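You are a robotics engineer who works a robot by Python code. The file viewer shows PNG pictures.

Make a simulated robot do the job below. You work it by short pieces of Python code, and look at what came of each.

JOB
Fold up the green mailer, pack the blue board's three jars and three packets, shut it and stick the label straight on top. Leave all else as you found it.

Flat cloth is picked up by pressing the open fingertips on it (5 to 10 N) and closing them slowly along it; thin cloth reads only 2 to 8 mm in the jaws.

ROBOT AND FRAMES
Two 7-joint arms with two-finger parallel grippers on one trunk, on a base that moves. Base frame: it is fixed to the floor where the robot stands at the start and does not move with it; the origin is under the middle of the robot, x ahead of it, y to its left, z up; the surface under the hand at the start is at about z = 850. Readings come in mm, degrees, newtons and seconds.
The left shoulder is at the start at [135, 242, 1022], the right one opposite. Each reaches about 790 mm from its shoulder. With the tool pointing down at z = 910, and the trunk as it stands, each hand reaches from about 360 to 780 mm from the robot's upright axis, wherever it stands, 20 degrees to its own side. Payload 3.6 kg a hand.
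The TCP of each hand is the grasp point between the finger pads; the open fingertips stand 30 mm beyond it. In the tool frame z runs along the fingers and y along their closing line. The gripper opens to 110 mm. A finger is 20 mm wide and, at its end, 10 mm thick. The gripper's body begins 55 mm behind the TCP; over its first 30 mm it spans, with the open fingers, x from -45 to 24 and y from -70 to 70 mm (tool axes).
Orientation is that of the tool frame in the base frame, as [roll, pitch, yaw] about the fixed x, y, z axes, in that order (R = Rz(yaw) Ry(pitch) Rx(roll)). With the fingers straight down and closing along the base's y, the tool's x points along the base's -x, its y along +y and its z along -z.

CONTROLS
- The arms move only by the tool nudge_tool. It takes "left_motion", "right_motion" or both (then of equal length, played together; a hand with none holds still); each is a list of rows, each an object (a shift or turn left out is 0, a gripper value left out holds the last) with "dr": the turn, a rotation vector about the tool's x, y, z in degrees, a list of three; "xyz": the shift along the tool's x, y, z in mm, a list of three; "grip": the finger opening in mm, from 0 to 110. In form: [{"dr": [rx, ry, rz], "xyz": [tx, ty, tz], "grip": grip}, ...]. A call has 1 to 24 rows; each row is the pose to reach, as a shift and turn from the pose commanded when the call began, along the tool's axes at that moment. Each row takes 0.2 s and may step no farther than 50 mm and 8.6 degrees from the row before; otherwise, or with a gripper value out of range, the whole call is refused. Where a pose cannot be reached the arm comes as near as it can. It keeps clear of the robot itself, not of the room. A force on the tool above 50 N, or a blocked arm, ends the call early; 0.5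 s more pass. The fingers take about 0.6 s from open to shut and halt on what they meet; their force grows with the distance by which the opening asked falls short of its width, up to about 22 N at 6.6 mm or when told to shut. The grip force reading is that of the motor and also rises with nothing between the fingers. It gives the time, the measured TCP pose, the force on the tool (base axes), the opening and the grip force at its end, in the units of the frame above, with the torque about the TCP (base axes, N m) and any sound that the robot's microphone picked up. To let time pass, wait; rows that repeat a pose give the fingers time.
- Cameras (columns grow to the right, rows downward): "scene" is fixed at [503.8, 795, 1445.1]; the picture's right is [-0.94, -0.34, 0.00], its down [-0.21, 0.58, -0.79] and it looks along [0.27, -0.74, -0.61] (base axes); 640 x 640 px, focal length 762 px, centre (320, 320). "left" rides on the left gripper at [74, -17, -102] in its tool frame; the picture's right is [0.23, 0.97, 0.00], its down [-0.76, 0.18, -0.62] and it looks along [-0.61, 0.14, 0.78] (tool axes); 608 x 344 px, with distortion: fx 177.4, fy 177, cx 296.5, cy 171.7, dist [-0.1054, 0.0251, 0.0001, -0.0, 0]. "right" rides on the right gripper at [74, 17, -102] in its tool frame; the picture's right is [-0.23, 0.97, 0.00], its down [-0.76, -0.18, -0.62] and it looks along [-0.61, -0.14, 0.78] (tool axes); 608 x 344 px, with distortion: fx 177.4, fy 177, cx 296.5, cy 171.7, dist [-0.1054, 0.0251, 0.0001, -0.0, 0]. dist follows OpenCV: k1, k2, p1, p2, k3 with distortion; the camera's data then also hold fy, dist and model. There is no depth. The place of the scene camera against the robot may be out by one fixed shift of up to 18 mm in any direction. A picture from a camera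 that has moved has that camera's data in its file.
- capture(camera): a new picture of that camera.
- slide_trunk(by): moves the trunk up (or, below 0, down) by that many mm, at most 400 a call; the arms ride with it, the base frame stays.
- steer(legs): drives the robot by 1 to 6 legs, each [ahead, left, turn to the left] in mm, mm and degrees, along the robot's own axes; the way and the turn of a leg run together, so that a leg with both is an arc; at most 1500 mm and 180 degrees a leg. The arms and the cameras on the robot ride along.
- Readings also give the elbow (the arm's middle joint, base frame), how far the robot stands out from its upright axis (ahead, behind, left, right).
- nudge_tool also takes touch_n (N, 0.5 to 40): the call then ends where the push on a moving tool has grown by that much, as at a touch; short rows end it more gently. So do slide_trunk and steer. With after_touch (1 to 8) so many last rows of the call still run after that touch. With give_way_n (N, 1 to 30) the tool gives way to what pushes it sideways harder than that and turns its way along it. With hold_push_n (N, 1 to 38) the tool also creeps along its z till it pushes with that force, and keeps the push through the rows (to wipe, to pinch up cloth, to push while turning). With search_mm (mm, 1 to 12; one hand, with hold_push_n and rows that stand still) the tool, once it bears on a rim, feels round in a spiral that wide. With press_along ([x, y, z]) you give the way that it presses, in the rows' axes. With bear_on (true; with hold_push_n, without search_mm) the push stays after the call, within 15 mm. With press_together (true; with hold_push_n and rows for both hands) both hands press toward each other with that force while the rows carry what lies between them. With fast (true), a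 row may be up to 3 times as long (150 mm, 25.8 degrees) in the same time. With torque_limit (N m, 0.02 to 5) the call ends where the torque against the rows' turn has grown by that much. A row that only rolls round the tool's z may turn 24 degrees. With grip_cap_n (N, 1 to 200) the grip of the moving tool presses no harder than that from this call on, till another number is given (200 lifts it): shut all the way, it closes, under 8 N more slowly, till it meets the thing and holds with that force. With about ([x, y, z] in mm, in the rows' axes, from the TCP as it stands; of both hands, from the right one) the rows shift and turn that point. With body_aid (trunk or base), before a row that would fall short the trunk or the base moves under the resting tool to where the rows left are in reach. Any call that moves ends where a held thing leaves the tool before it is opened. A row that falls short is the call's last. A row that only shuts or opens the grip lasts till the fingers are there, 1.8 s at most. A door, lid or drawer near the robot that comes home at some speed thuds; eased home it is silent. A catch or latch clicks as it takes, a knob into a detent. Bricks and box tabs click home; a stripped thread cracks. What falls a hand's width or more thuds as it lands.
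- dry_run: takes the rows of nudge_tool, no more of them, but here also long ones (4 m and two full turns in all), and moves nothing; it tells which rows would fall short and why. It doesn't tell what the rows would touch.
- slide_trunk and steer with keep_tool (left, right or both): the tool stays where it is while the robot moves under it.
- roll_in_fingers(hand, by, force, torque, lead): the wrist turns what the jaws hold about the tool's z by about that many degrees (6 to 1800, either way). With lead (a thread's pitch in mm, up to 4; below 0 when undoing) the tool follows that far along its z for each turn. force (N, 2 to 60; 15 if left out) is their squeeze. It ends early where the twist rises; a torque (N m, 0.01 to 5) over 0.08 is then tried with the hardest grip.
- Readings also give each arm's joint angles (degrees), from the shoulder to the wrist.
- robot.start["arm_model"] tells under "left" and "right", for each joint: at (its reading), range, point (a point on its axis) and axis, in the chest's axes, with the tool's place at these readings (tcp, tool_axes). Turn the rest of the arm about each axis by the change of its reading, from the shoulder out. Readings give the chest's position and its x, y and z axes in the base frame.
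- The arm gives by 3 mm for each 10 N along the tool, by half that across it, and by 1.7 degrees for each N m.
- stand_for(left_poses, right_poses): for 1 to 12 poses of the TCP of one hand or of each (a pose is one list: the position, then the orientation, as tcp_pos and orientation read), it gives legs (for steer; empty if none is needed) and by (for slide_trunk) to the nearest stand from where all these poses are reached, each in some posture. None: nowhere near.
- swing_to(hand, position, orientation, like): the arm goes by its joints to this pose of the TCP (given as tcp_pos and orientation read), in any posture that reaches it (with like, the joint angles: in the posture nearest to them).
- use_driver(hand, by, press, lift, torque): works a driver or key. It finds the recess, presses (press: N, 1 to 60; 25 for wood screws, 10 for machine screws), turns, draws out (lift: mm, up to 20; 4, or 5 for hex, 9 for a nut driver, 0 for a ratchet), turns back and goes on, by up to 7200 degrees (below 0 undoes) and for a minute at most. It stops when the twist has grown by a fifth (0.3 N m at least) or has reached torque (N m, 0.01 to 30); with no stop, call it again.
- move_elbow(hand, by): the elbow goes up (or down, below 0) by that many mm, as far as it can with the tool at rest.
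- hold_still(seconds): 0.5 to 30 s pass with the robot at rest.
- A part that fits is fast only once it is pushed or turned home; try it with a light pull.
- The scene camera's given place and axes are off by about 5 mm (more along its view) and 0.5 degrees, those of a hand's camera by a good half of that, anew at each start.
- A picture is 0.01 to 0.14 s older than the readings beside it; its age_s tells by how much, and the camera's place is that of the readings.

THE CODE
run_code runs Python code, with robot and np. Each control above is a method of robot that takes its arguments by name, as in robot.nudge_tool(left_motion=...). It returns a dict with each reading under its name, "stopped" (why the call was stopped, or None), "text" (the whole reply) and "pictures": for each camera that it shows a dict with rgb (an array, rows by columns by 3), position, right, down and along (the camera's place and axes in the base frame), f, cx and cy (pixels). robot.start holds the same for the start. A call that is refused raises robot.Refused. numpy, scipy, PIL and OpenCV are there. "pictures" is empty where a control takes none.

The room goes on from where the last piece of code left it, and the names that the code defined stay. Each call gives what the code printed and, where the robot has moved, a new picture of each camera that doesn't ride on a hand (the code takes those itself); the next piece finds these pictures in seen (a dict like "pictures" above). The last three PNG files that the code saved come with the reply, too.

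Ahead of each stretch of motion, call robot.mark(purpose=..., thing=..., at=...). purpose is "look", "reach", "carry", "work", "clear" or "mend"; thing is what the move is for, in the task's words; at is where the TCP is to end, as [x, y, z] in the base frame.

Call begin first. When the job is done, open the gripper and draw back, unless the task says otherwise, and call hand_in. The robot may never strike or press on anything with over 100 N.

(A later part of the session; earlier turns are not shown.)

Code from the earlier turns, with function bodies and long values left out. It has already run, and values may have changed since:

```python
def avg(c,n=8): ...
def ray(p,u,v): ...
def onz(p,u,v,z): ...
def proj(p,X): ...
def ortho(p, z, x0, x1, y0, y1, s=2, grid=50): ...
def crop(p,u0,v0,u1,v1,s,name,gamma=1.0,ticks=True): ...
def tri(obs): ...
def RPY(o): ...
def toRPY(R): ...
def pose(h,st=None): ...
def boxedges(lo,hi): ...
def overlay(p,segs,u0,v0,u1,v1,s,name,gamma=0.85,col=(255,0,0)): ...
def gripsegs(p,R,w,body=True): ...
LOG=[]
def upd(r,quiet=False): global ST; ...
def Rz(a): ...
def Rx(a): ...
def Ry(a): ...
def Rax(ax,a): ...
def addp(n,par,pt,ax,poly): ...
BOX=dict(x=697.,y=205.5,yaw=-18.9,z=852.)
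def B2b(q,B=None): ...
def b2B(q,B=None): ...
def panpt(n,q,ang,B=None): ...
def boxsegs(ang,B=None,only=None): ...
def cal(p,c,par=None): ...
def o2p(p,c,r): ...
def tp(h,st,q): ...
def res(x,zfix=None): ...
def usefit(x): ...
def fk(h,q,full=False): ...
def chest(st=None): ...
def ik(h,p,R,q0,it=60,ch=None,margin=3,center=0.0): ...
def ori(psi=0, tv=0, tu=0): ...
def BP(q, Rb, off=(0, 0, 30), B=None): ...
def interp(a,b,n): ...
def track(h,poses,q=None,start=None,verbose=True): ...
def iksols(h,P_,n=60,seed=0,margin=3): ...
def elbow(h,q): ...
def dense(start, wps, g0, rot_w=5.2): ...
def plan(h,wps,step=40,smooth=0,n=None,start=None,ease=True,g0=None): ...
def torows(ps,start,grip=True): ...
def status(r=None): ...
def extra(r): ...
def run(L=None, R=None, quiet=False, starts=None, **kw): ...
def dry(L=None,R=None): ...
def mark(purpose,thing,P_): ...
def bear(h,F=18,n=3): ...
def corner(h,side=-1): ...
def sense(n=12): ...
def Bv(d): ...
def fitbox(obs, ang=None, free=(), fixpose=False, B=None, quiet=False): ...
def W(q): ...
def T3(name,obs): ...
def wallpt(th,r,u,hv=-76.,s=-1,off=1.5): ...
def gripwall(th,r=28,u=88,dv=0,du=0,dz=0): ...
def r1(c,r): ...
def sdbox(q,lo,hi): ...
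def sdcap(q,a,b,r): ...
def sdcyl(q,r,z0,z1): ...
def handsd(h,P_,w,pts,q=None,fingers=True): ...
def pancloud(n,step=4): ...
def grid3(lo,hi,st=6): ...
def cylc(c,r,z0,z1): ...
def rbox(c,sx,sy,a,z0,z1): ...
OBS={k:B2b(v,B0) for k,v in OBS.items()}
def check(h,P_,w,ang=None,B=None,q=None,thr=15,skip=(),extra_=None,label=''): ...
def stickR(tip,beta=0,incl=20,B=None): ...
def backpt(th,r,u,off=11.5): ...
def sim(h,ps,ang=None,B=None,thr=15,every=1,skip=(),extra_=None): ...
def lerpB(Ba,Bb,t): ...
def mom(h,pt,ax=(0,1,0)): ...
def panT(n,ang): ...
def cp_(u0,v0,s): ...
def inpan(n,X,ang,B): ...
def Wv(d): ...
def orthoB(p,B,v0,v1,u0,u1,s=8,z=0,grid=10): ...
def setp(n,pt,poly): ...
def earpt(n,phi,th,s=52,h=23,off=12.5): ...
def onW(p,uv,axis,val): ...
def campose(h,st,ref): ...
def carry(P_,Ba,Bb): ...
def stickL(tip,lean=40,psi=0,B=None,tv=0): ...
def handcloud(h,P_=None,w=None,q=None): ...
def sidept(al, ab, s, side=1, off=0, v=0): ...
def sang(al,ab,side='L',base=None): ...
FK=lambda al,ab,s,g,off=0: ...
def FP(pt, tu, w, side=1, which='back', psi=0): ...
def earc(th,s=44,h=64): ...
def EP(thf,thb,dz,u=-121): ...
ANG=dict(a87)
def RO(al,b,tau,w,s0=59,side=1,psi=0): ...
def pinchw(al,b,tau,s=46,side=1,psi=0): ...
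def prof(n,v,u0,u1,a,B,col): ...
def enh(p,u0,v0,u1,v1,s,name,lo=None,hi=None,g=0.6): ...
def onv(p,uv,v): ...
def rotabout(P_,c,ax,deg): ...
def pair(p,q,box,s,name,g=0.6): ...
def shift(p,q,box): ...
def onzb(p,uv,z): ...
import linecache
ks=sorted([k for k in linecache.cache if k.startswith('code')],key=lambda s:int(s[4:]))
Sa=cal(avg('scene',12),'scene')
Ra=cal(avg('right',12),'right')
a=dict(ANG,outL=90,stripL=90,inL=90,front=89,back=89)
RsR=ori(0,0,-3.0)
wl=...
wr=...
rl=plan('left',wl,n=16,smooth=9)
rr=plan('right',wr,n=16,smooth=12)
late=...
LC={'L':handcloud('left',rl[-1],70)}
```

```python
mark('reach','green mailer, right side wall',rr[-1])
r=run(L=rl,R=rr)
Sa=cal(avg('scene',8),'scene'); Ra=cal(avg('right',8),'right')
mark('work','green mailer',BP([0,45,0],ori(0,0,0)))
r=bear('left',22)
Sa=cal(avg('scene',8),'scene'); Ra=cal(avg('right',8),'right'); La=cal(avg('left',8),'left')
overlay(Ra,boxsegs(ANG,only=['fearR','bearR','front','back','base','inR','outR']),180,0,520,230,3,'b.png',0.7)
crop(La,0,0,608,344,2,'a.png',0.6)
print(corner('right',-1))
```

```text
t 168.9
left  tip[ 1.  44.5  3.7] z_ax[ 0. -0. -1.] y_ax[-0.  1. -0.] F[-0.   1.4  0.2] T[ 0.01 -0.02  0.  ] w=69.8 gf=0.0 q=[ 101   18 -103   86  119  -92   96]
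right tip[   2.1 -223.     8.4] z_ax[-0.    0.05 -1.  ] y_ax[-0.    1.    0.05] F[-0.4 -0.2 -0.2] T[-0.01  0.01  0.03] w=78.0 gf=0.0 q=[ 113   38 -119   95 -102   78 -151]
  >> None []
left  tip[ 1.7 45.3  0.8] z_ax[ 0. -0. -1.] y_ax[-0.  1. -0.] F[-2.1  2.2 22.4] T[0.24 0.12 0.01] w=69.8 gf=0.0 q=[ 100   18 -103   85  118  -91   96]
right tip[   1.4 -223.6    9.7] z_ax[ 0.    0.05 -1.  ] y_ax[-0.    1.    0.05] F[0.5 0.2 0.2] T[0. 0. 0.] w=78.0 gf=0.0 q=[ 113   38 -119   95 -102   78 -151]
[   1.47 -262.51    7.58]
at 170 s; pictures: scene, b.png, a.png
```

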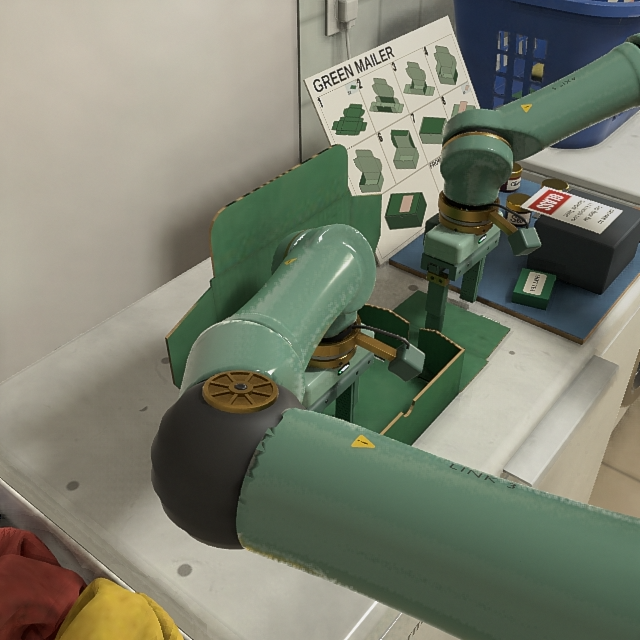

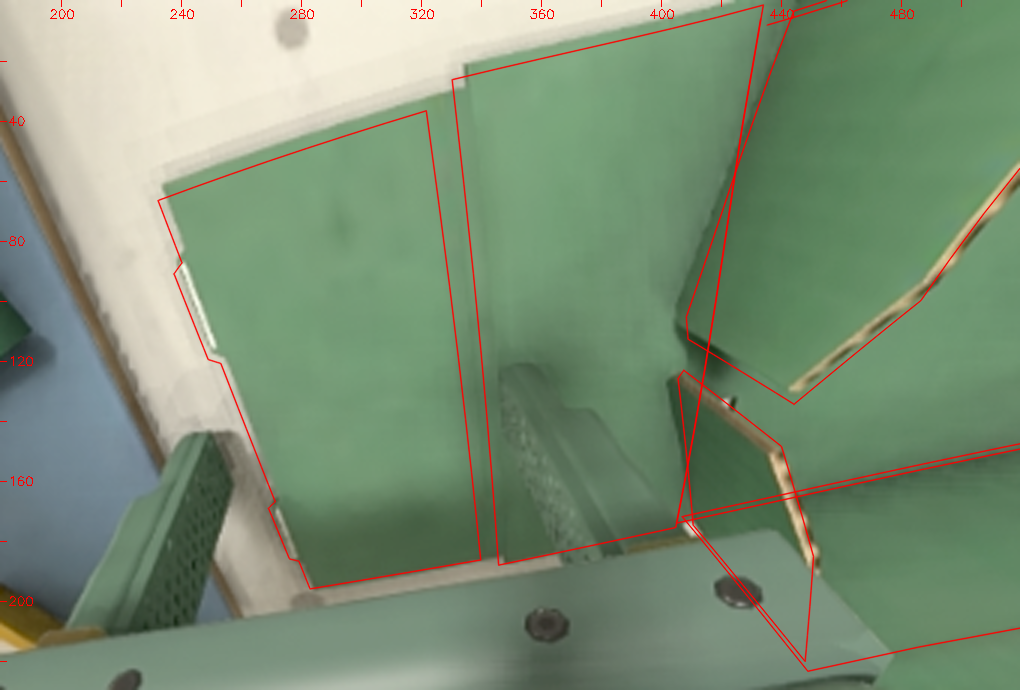

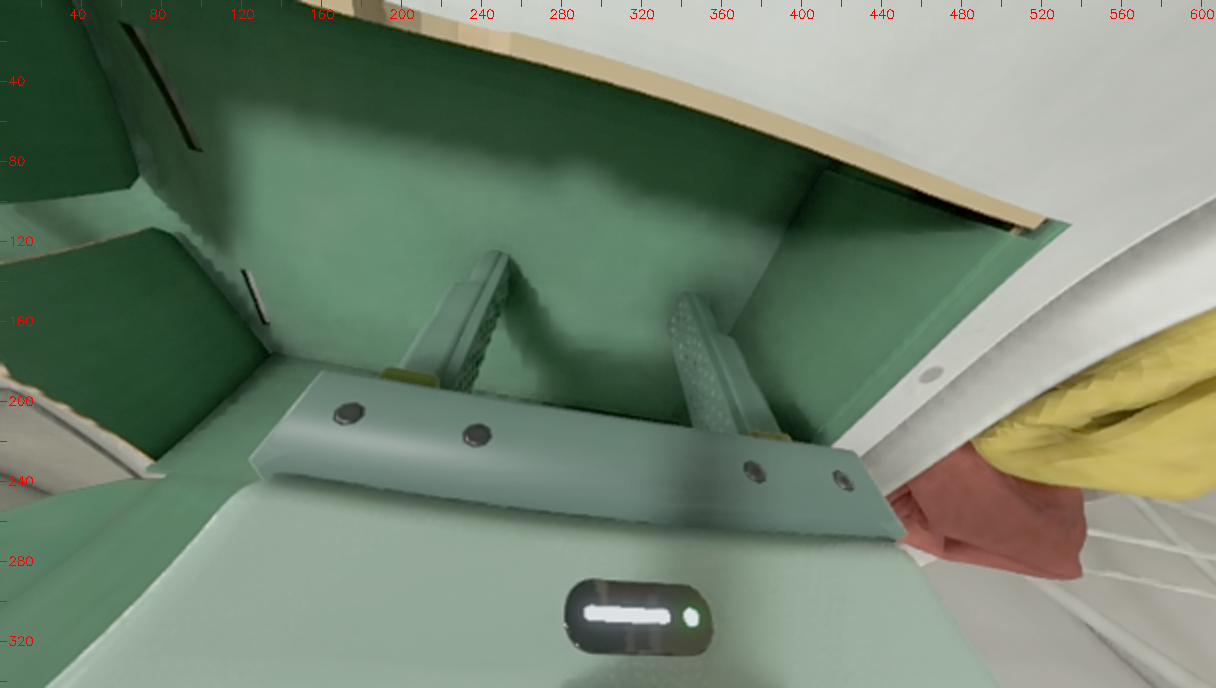

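```python
p,R=pose('right'); R2=Rz(BOX['yaw'])@ori(0,0,-3.3)
mark('reach','green mailer, right side wall',p+[0,0,-9])
r=run(R=[(p+Bv([0,2.0,-d]),R2,None) for d in(3,5.5,7.5,9,10,11)],touch_n=3); print(corner('right',-1))
p,R=pose('right'); q=p-[0,0,0.4]
mark('work','green mailer, right side wall',(q,R)); r=run(R=[(q,R,70),(q,R,60),(q,R,50),(q,R,50)],grip_cap_n=4.5); print(corner('right',-1),corner('right',1))
Ra=cal(avg('right',8),'right'); crop(Ra,200,80,400,210,5,'b.png',0.8)
```

```text
>> stopped in row 6 (right hand): the force on the tool changed by as much as was asked; the commanded pose now lies on the row's line, as far along as the tool got ["stopped in row 6 (right hand): the force on the tool changed by as much as was asked; the commanded pose now lies on the row's line, as far along as the tool got"]
t 171.3
left  tip[ 1.7 45.4  0.8] z_ax[ 0.  0. -1.] y_ax[-0.  1. -0.] F[-0.9  1.8 21.1] T[0.2  0.06 0.01] w=69.8 gf=0.2 q=[ 100   18 -103   85  118  -92   96]
right tip[  -0.4 -220.9    0.8] z_ax[-0.    0.05 -1.  ] y_ax[-0.    1.    0.05] F[-0.9  0.1  1.2] T[-0.07 -0.01 -0.02] w=78.0 gf=0.0 q=[ 111   38 -119   95 -102   76 -150]
[  -0.35 -259.85   -1.26]
t 177.8
left  tip[ 1.6 45.5  0.8] z_ax[ 0.  0. -1.] y_ax[-0.  1. -0.] F[-1.3  3.3 20.6] T[0.11 0.07 0.01] w=69.8 gf=0.1 q=[ 100   18 -103   85  118  -92   96]
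right tip[   0.8 -222.8   -1.2] z_ax[-0.    0.05 -1.  ] y_ax[0.01 1.   0.05] F[ 1.1 -7.  -0.1] T[-0.25 -0.05 -0.02] w=58.1 gf=3.9 q=[ 112   38 -119   94 -102   77 -150]
[   0.61 -251.83   -2.54] [   0.92 -193.79    0.09]
at 178 s; pictures: scene, b.png
```

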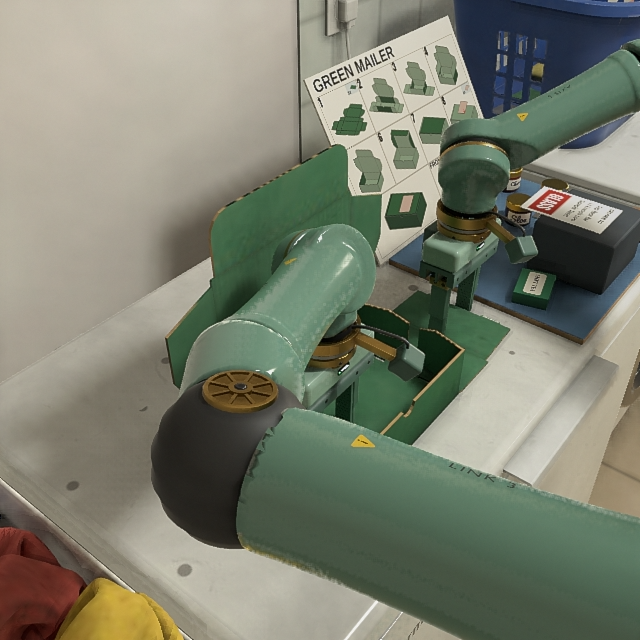

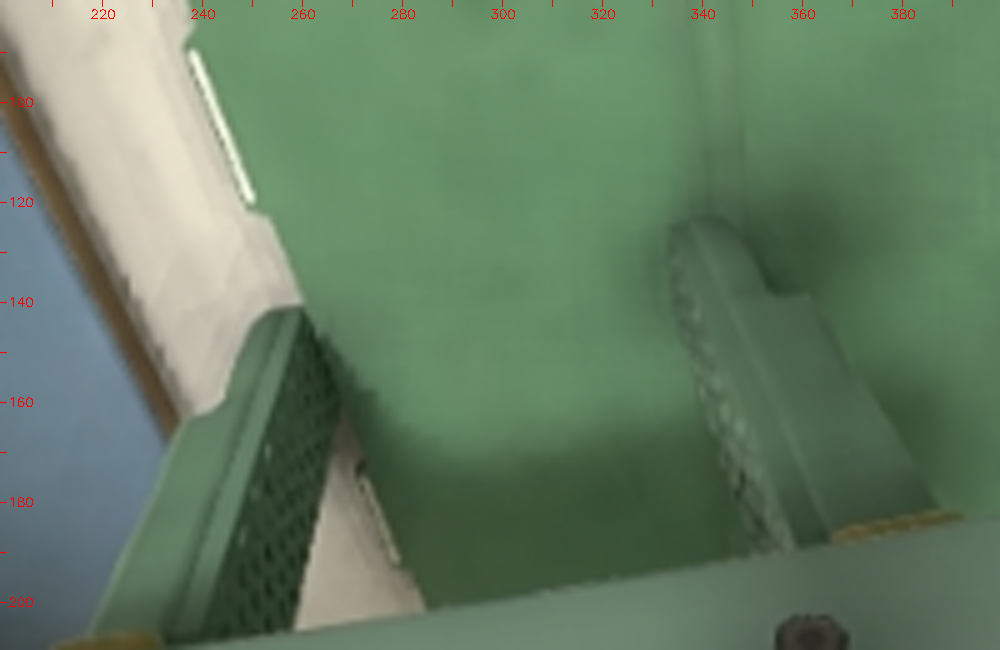

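```python
sh=Bv([0,3.5,0]); BOX['x']+=sh[0]; BOX['y']+=sh[1]
p,R=pose('right'); rows=[]; Lr=140.
for al,ex in zip((1.5,5,11,19,28,38,48,57),(0.2,0.5,0.9,1.4,2,2.5,3,3)):
    t=np.radians(al); rows.append((p+Bv([0,(Lr*(1-np.cos(t))+ex),Lr*np.sin(t)+0.3]),R,None))
rows+=[(p+Bv([0,84,117]),R,None),(p+Bv([0,90,112]),R,None)]
wr=[(p+Bv([0,62,110]),R),(p+Bv([0,30,100]),R),FP([0,-225,104],10,50,side=-1),FP([0,-246,96],15,50,side=-1)]
r2=plan('right',wr,n=7,smooth=6,start=rows[-1][:2],g0=50)
rr=rows+[(w[0],w[1],None) for w in r2]
sim('right',rr[9:],ANG,thr=20,skip=('inR','outR','stripR'))
mark('work','green mailer, right side wall',rr[-1])
r=run(R=rr)
Sa=cal(avg('scene',8),'scene'); Ra=cal(avg('right',8),'right')
a=sang(31,52,'R')
overlay(Ra,boxsegs(a,only=['fearR','bearR','front','base','inR','outR']),220,0,560,230,3,'b.png',0.7)
overlay(Sa,boxsegs(a,only=['fearR','bearR','front','inR','outR']),350,220,560,420,5,'c.png',0.7)
```

```text
r0 e=0 
r1 e=0 
r2 e=0 
r3 e=0 
r4 e=0 
r5 e=0 
r6 e=0 
r7 e=1 
t 182.7
left  tip[ 1.6 42.1  0.8] z_ax[ 0.  0. -1.] y_ax[-0.  1.  0.] F[-0.8  2.8 21.3] T[ 0.18  0.06 -0.06] w=69.8 gf=0.0 q=[ 100   18 -103   85  118  -92   96]
right tip[   0.8 -278.    86.9] z_ax[ 0.    0.27 -0.96] y_ax[-0.01  0.96  0.27] F[0.1 1.5 0.3] T[-0.02  0.    0.01] w=50.0 gf=0.1 q=[ 118   52 -113   94  -91   84 -170]
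at 183 s; pictures: scene, b.png, c.png
```

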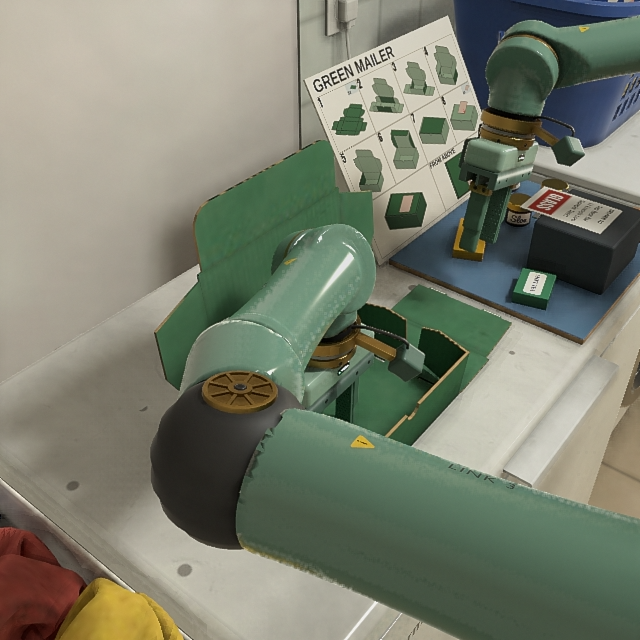

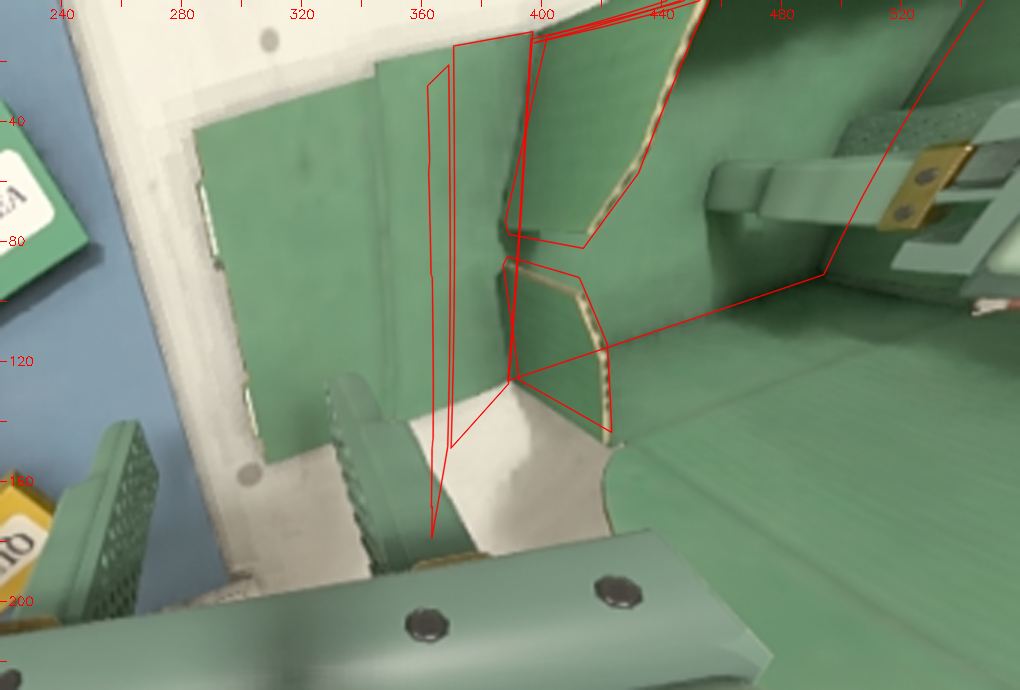

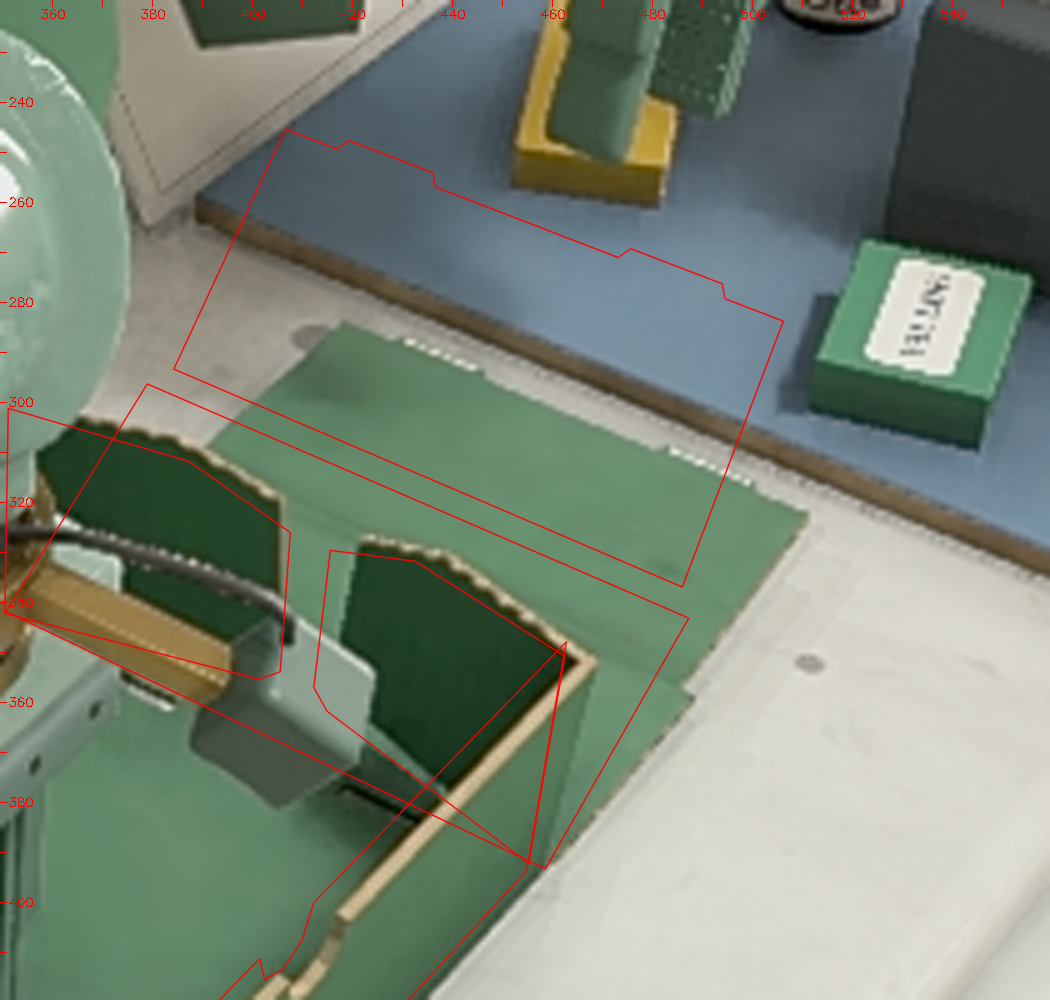

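```python
La=cal(avg('left',16),'left'); Ra=cal(avg('right',12),'right')
crop(La,0,0,608,344,2,'a.png',0.6); enh(La,330,50,550,240,5,'b.png',lo=0,hi=140,g=0.6)
cr=cp_(220,0,3); cs=cp_(350,220,5)
obs=[(Ra,'inR',(-68,-257,0),cr(194,130)),(Ra,'inR',(68,-257,0),cr(267,463)),(Ra,'outR',(-75.7,-185.5,0),cr(375,63)),(Sa,'inR',(-68,-257,0),cs(807,514)),(Sa,'inR',(68,-257,0),cs(343,321)),
 (Sa,'front',(-142.2,-112.3,-1.2),cs(590,660)),(Sa,'fearR',(-124,-183,-1.2),cs(362,541)),(Sa,'bearR',(124,-183,-1.2),cs(280,498)),(Ra,'fearR',(-124,-183,-1.2),cr(590,232)),(Ra,'bearR',(124,-183,-1.2),cr(580,295)),(Ra,'bearR',(140,-112.3,-1.2),cr(606,442))]
B_,a_=fitbox(obs,sang(3,3,'R'),free=['front','back','fearR','bearR','outR'])
print(b2B([B_['x'],B_['y'],B_['z']]))
```

```text
{'x': 668.1, 'y': 238.1, 'yaw': -17.9, 'z': 852.6} {'front': 84.6, 'back': 84.0, 'fearR': 74.6, 'bearR': 73.8, 'outR': 4.9} res [ 0.2  0.5  0.2  0.4  0.7 -0.6  0.2  0.3  0.2  0.5  0.9 -0.2 -0.2 -0.8  0.8 -0.  -0.   1.1  0.3  0.1  0.1  0.2]
[-0.68  0.03  0.  ]
at 183 s; pictures: a.png, b.png
```

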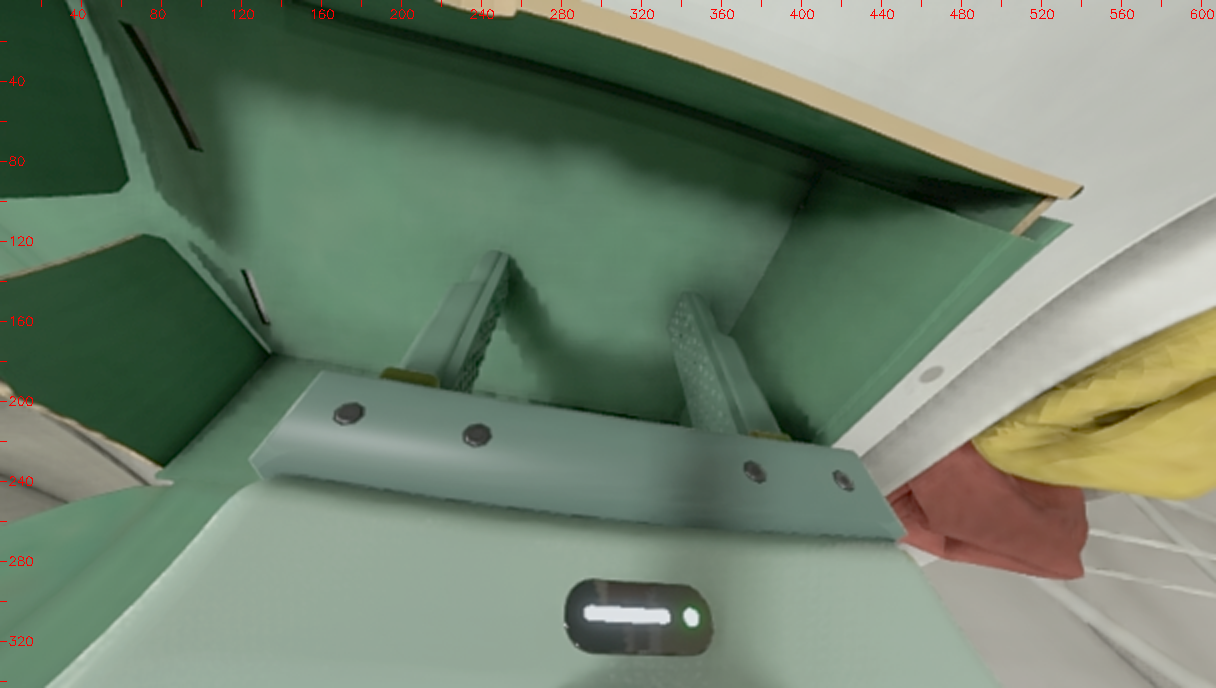

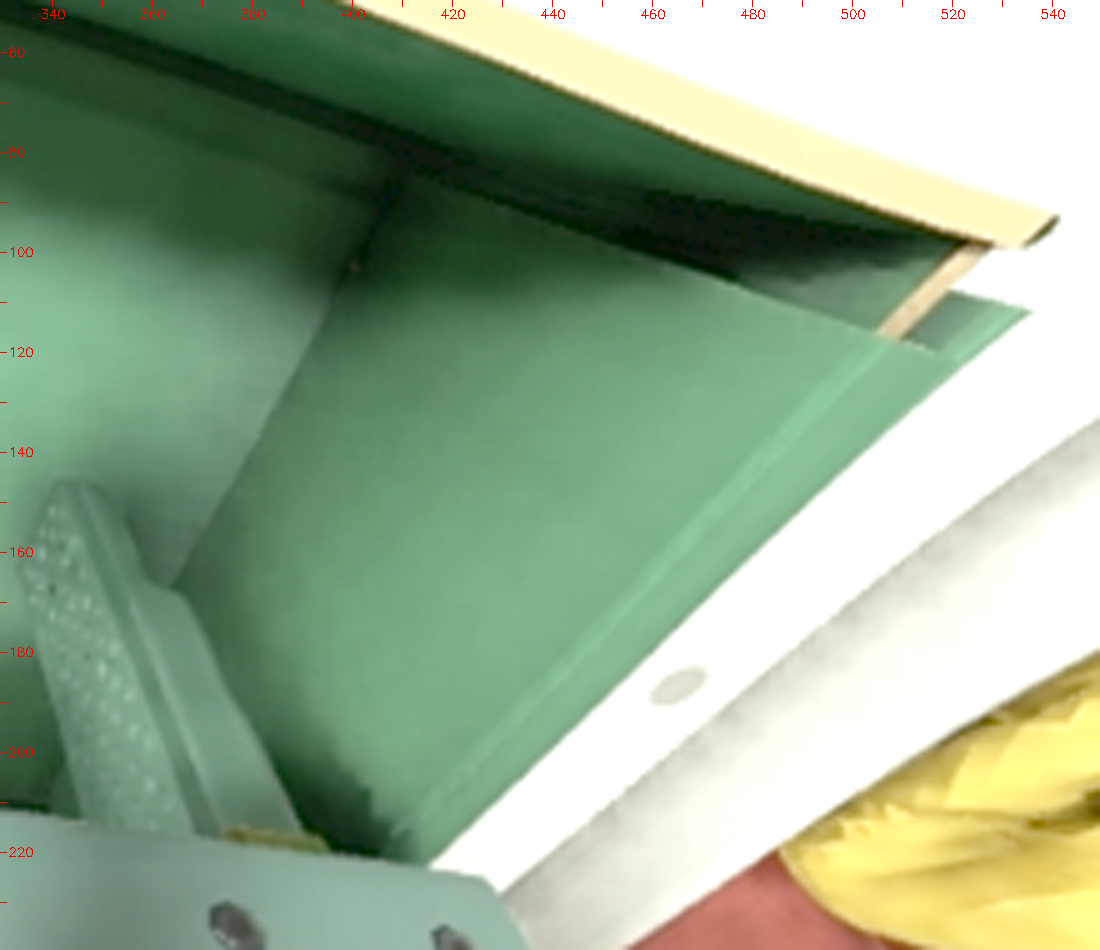

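```python
BOX.update(B_); ANG=dict(a_)
def LP(al,rad,up=8,tau=15,w=50):
    t=np.radians(al); return (*BP([0,-(115.7+rad*np.cos(t)),-1.4+rad*np.sin(t)],ori(0,0,-tau),off=(0,-w/2,30-up)),None)
a0=LP(4.9,146)
down=plan('right',[(*BP([0,-250,48],ori(0,0,-15)),50),a0[:2]],n=5,smooth=8,g0=50)
rr=[(w[0],w[1],None) for w in down]+[LP(4.9,141),LP(5.5,137),LP(8,136.3),LP(13,136),LP(20,136),LP(28,136),LP(36,136),LP(44,136),LP(52,136),LP(60,135),LP(66,132)]
sim('right',rr[:7],ANG,thr=10)
print([b2B(w[0]+w[1]@[0,-25,30]).round(0).tolist() for w in rr])
mark('mend','green mailer, right side wall',rr[-1])
r=run(R=rr)
Sa=cal(avg('scene',8),'scene'); Ra=cal(avg('right',8),'right')
a=sang(60,72,'R')
overlay(Ra,boxsegs(a,only=['fearR','bearR','front','base','inR','outR']),160,0,500,230,3,'b.png',0.7)
overlay(Sa,boxsegs(a,only=['fearR','bearR','front','inR','outR']),350,200,560,420,5,'c.png',0.7)
```

```text
r0 e=0 
r1 e=0 
r2 e=0 
r3 e=0 inR/fing:6
r4 e=0 inR/fing:5 table/fing:5
r5 e=0 inR/fing:0 table/fing:3
r6 e=0 inR/fing:-4 table/fing:5
[[2.0, -294.0, 70.0], [1.0, -281.0, 52.0], [0.0, -271.0, 32.0], [-0.0, -262.0, 12.0], [0.0, -259.0, 3.0], [-0.0, -254.0, 3.0], [0.0, -250.0, 4.0], [0.0, -249.0, 10.0], [0.0, -246.0, 21.0], [0.0, -241.0, 37.0], [-0.0, -234.0, 55.0], [0.0, -224.0, 71.0], [0.0, -211.0, 85.0], [0.0, -197.0, 98.0], [-0.0, -181.0, 108.0], [-0.0, -167.0, 111.0]]
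t 187.0
left  tip[ 2.2 42.   0.8] z_ax[ 0.  0. -1.] y_ax[-0.01  1.    0.  ] F[-0.8  4.6 20.8] T[ 0.21  0.05 -0.06] w=69.8 gf=0.1 q=[ 100   18 -103   85  118  -91   96]
right tip[   0.6 -142.5  117.2] z_ax[-0.    0.26 -0.97] y_ax[0.   0.97 0.26] F[ 0.4 -0.1 -0.4] T[-0.01  0.01  0.01] w=50.0 gf=0.0 q=[ 118   36 -108   95  -91   82 -150]
at 187 s; pictures: scene, b.png, c.png
```

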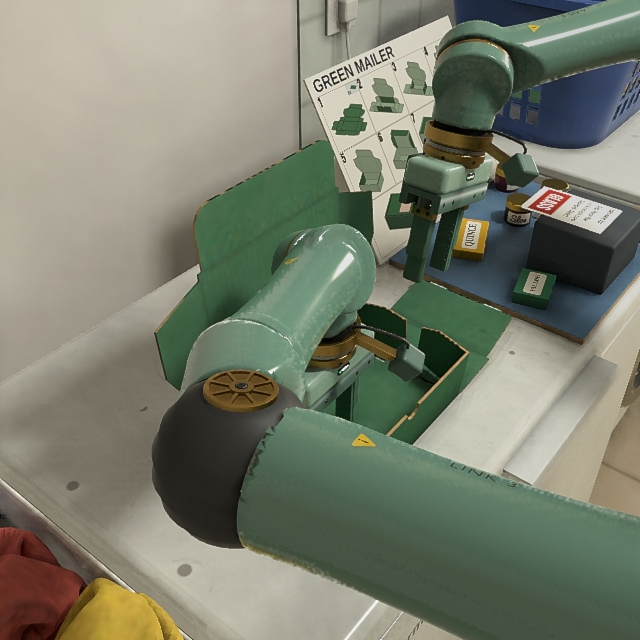

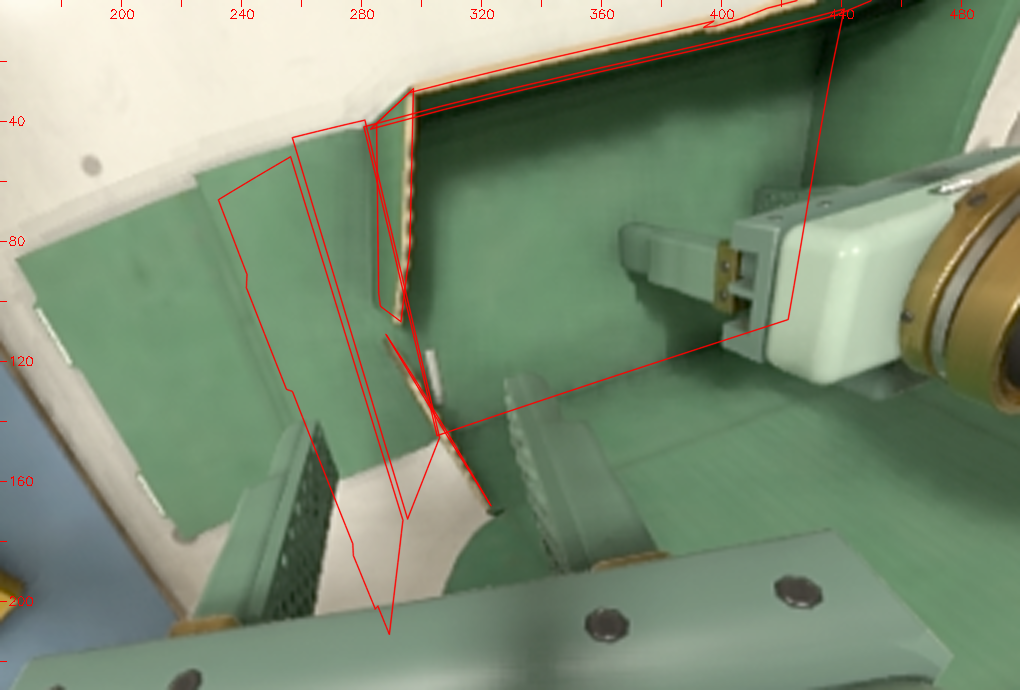

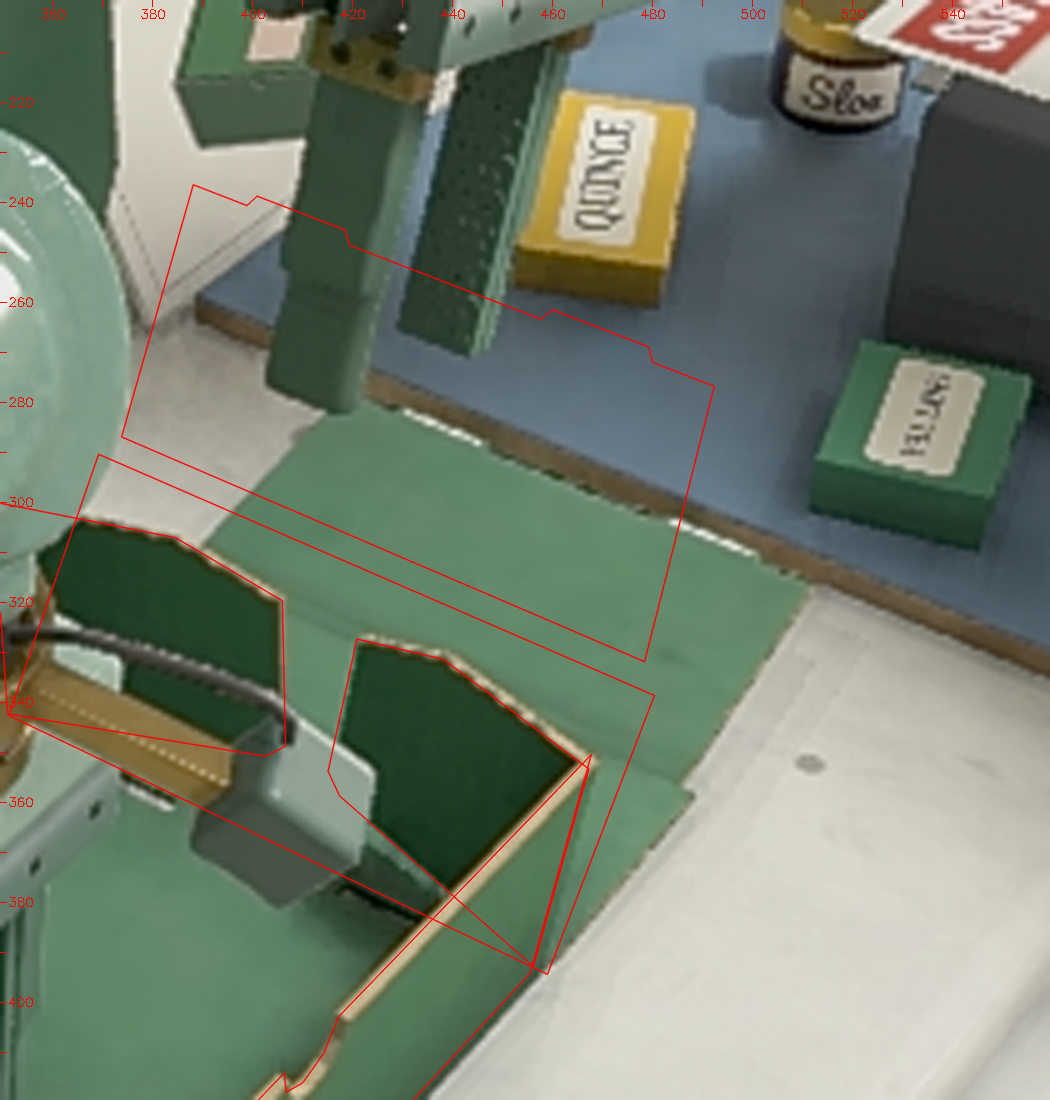

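```python
cr=cp_(160,0,3); cs=cp_(350,200,5)
obs=[(Ra,'inR',(-68,-257,0),cr(16,260)),(Ra,'inR',(68,-257,0),cr(183,541)),(Ra,'outR',(-75.7,-185.5,0),cr(194,176)),(Sa,'inR',(-68,-257,0),cs(811,584)),(Sa,'outR',(-75.7,-185.5,0),cs(694,796)),
 (Sa,'front',(-142.2,-112.3,-1.2),cs(590,762)),(Sa,'fearR',(-124,-183,-1.2),cs(360,641)),(Sa,'bearR',(124,-183,-1.2),cs(281,599)),(Ra,'fearR',(-124,-183,-1.2),cr(398,322)),(Ra,'front',(-142.2,-112.3,-1.2),cr(410,91)),(Ra,'bearR',(140,-112.3,-1.2),cr(493,511))]
B_,a_=fitbox(obs,dict(ANG,outR=8),free=['front','back','fearR','bearR','outR','inR'])
print(b2B([B_['x'],B_['y'],B_['z']])); BOX.update(B_); ANG=dict(a_)
E=b2B(panpt('inR',(0,-257,-1.2),ANG)); print('edge',E, np.degrees(np.arctan2(E[2]+1.4,-E[1]-115.7)),np.hypot(E[2]+1.4,-E[1]-115.7))
F_=lambda v,u,z:(*FP([v,u,z],15,50,side=-1),50)
wr=[F_(-14,-138,88),F_(-25,-138,46),F_(-25,-100,40),F_(-22,-141,40),F_(22,-141,40),F_(25,-100,40),F_(22,-142,42),F_(8,-185,56),F_(0,-203,46)]
rr=plan('right',wr,step=26,smooth=4,g0=50); print(len(rr))
print([b2B(w[0]+w[1]@[0,34.5,28]).round(0).tolist() for w in rr])
sim('right',rr,ANG,thr=10,extra_={'L':handcloud('left')})
```

```text
{'x': 669.3, 'y': 237.4, 'yaw': -18.1, 'z': 852.6} {'front': 84.4, 'back': 83.9, 'fearR': 74.8, 'bearR': 74.9, 'outR': 4.2, 'inR': 11.7} res [ 0.4 -0.3  1.3 -0.8 -0.3 -0.9 -0.3 -0.3  0.2 -0.4  0.4 -0.9 -0.3 -1.2 -0.3 -0.2  0.1  0.6  0.4 -0.2 -1.8 -0.6]
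[ 1.35 -0.35  0.  ]
edge [  -0.   -254.21   22.44] 9.765806164853988 140.54291132143723
16
[[-4.0, -118.0, 117.0], [-11.0, -132.0, 98.0], [-18.0, -139.0, 76.0], [-24.0, -138.0, 53.0], [-25.0, -119.0, 45.0], [-25.0, -107.0, 42.0], [-23.0, -131.0, 42.0], [-8.0, -142.0, 42.0], [17.0, -141.0, 42.0], [23.0, -122.0, 42.0], [25.0, -105.0, 42.0], [23.0, -128.0, 43.0], [19.0, -152.0, 47.0], [12.0, -174.0, 54.0], [4.0, -195.0, 52.0], [0.0, -204.0, 48.0]]
r0 e=0 
r1 e=0 
r2 e=0 
r3 e=0 fearR/fing:9
r4 e=0 fearR/fing:-5
r5 e=0 fearR/fing:0
r6 e=0 fearR/fing:3
r7 e=0 
r8 e=0 
r9 e=0 bearR/fing:-4
r10 e=0 bearR/fing:2
r11 e=0 bearR/fing:0
r12 e=0 
r13 e=0 
r14 e=0 
r15 e=0 inR/fing:10
at 187 s; pictures: none, as the robot has not moved
```

```python
def LQ(al,b,ds,up=15,tau=15,w=50):
    return (*BP(sidept(al,b,65.7+ds,-1),ori(0,0,-tau),off=(0,-w/2,30-up)),w)
e0=LQ(4.2,16,5); print(b2B(e0[0]+e0[1]@[0,-25,30]),b2B(e0[0]+e0[1]@[0,25,30]))
wr=[F_(-14,-138,88),F_(-25,-138,46),F_(-25,-95,40),F_(-22,-141,40),F_(22,-141,40),F_(25,-95,40),F_(22,-142,42),F_(10,-175,58),F_(0,-203,50),e0]
rr=plan('right',wr,step=25,smooth=3,g0=50); print(len(rr))
rr=[(w[0],w[1],None) for w in rr]
print([b2B(w[0]+w[1]@[0,34.5,28]).round(0).tolist() for w in rr])
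sim('right',rr[11:],ANG,thr=10)
r=dry(R=rr)
mark('mend','green mailer, right ears',rr[-1])
r=run(R=rr,grip_cap_n=200)
Sa=cal(avg('scene',8),'scene'); Ra=cal(avg('right',8),'right')
overlay(Ra,boxsegs(ANG,only=['fearR','bearR','front','base','inR','outR']),200,0,540,230,3,'b.png',0.7)
overlay(Sa,boxsegs(ANG,only=['fearR','bearR','front','inR','outR']),350,220,560,420,5,'c.png',0.7)
```

```text
[  -0.   -255.09    9.81] [  -0.   -206.8    22.75]
18
[[-4.0, -118.0, 117.0], [-11.0, -132.0, 98.0], [-17.0, -139.0, 77.0], [-24.0, -138.0, 53.0], [-25.0, -119.0, 45.0], [-25.0, -98.0, 42.0], [-23.0, -120.0, 42.0], [-19.0, -141.0, 42.0], [5.0, -142.0, 42.0], [23.0, -134.0, 42.0], [24.0, -109.0, 42.0], [24.0, -106.0, 42.0], [23.0, -130.0, 43.0], [18.0, -153.0, 49.0], [11.0, -173.0, 59.0], [3.0, -195.0, 54.0], [0.0, -200.0, 37.0], [0.0, -198.0, 27.0]]
r0 e=0 bearR/fing:1
r1 e=0 bearR/fing:2
r2 e=0 
r3 e=0 
r4 e=0 
r5 e=0 inR/fing:4
r6 e=0 inR/fing:5
DRY: every row is in reach
t 191.6
left  tip[ 0.7 42.2  0.8] z_ax[ 0.  0. -1.] y_ax[-0.01  1.    0.  ] F[-0.5  1.3 22.5] T[ 0.17  0.09 -0.02] w=69.8 gf=0.0 q=[ 101   18 -103   86  118  -92   96]
right tip[  -1.  -232.    17.8] z_ax[-0.    0.26 -0.97] y_ax[-0.    0.97  0.26] F[-0.1  0.4 -0.2] T[ 0.   -0.01  0.  ] w=50.0 gf=0.0 q=[ 111   47 -115   96  -93   72 -159]
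at 192 s; pictures: scene, b.png, c.png
```

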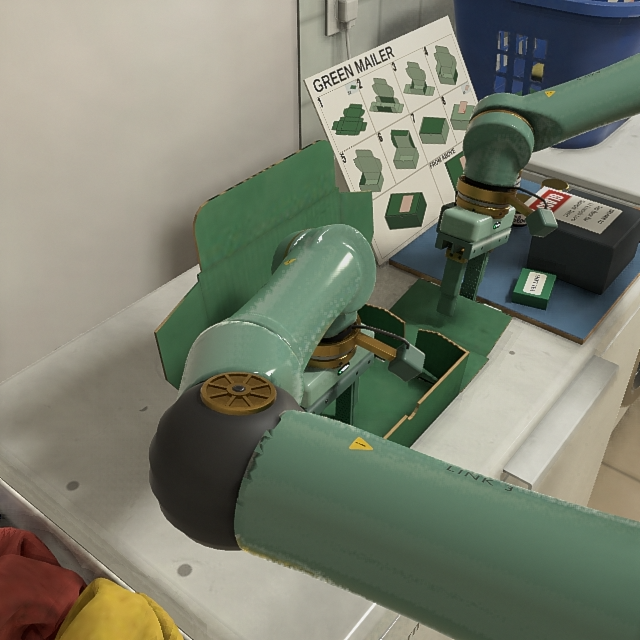

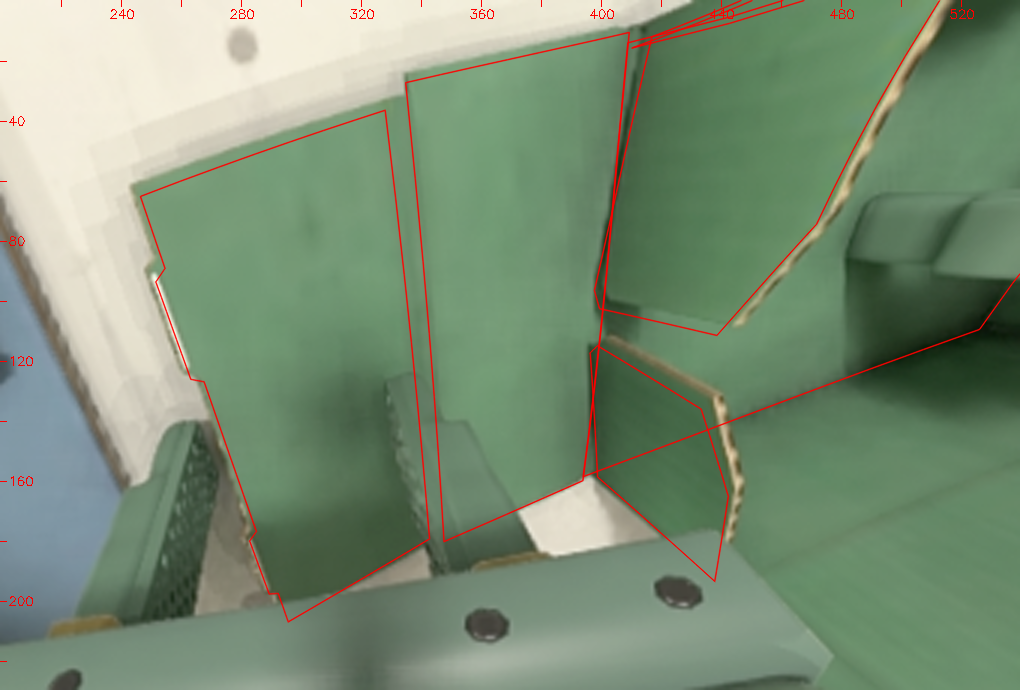

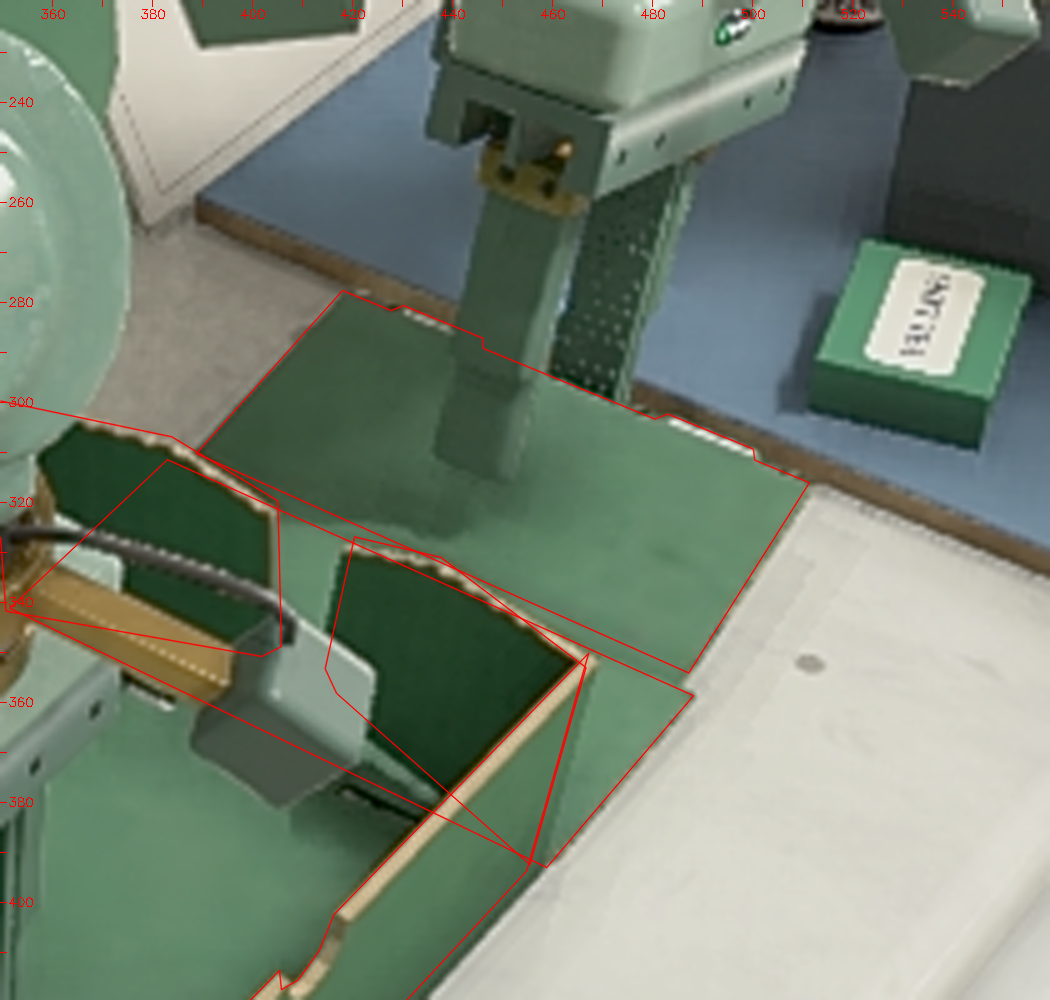

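```python
ANG.update(fearR=79,bearR=79)
FKR=lambda al,ab,s,g,off=0,tau=None:(*BP(sidept(al,ab,s,-1,off),ori(0,0,-(90-ab if tau is None else tau))),g)
rr=[LQ(4.2,16.5,0,12),LQ(4.2,18,-3.5,12),LQ(4.2,24,-4,12),LQ(4.2,32,-4,12),LQ(4.2,42,-4,12),LQ(4.2,52,-3,14),LQ(4.2,62,0,22),LQ(4.2,72,0,33,14,44),LQ(4.2,81,0,44,9,30),LQ(4.2,88,0,52,3,14),FKR(4.2,90,13,5),FKR(4.2,90,13,5)]
rr=[(w[0],w[1],g) for w,g in zip(rr,[50]*8+[44,30,14,5])]
for w in rr: print(b2B(w[0]+w[1]@[0,0,30]).round(0)[1:],w[2],end='; ')
print(); sim('right',rr,ANG,thr=8,skip=('inR',))
mark('work','green mailer, right inner wall',rr[-1])
r=run(R=rr)
Sa=cal(avg('scene',8),'scene'); Ra=cal(avg('right',8),'right')
a=sang(4.2,90,'R')
overlay(Ra,boxsegs(a,only=['fearR','bearR','front','base','inR','outR']),200,0,540,230,3,'b.png',0.7)
overlay(Sa,boxsegs(a,only=['fearR','bearR','front','inR','outR']),350,220,560,420,5,'c.png',0.7)
```

```text
[-227.   18.] 50; [-223.   19.] 50; [-220.   25.] 50; [-216.   33.] 50; [-209.   42.] 50; [-201.   49.] 50; [-191.   50.] 50; [-181.   44.] 50; [-178.   32.] 44; [-182.   23.] 30; [-189.   21.] 14; [-189.   21.] 5; 
r0 e=0 
r1 e=0 
r2 e=0 
r3 e=0 
r4 e=0 
r5 e=0 
r6 e=0 
r7 e=0 
r8 e=0 
r9 e=0 
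r10 e=0 
r11 e=0 
  >> stopped in row 12 (right hand): the held thing left the tool; the commanded pose is now the measured one ['stopped in row 12 (right hand): the held thing left the tool; the commanded pose is now the measured one']
t 195.4
left  tip[ 0.6 42.   0.8] z_ax[ 0.  0. -1.] y_ax[-0.01  1.    0.  ] F[-1.3  2.2 22.5] T[0.14 0.07 0.01] w=69.8 gf=0.0 q=[ 101   18 -103   86  118  -92   96]
right tip[   0.4 -186.6   21.9] z_ax[ 0.    0.01 -1.  ] y_ax[-0.    1.    0.01] F[ 1.1  0.2 -1.3] T[ 0.15 -0.02  0.01] w=6.1 gf=1.6 q=[ 115   31 -119   95 -101   80 -145]
at 195 s; pictures: scene, b.png, c.png
```

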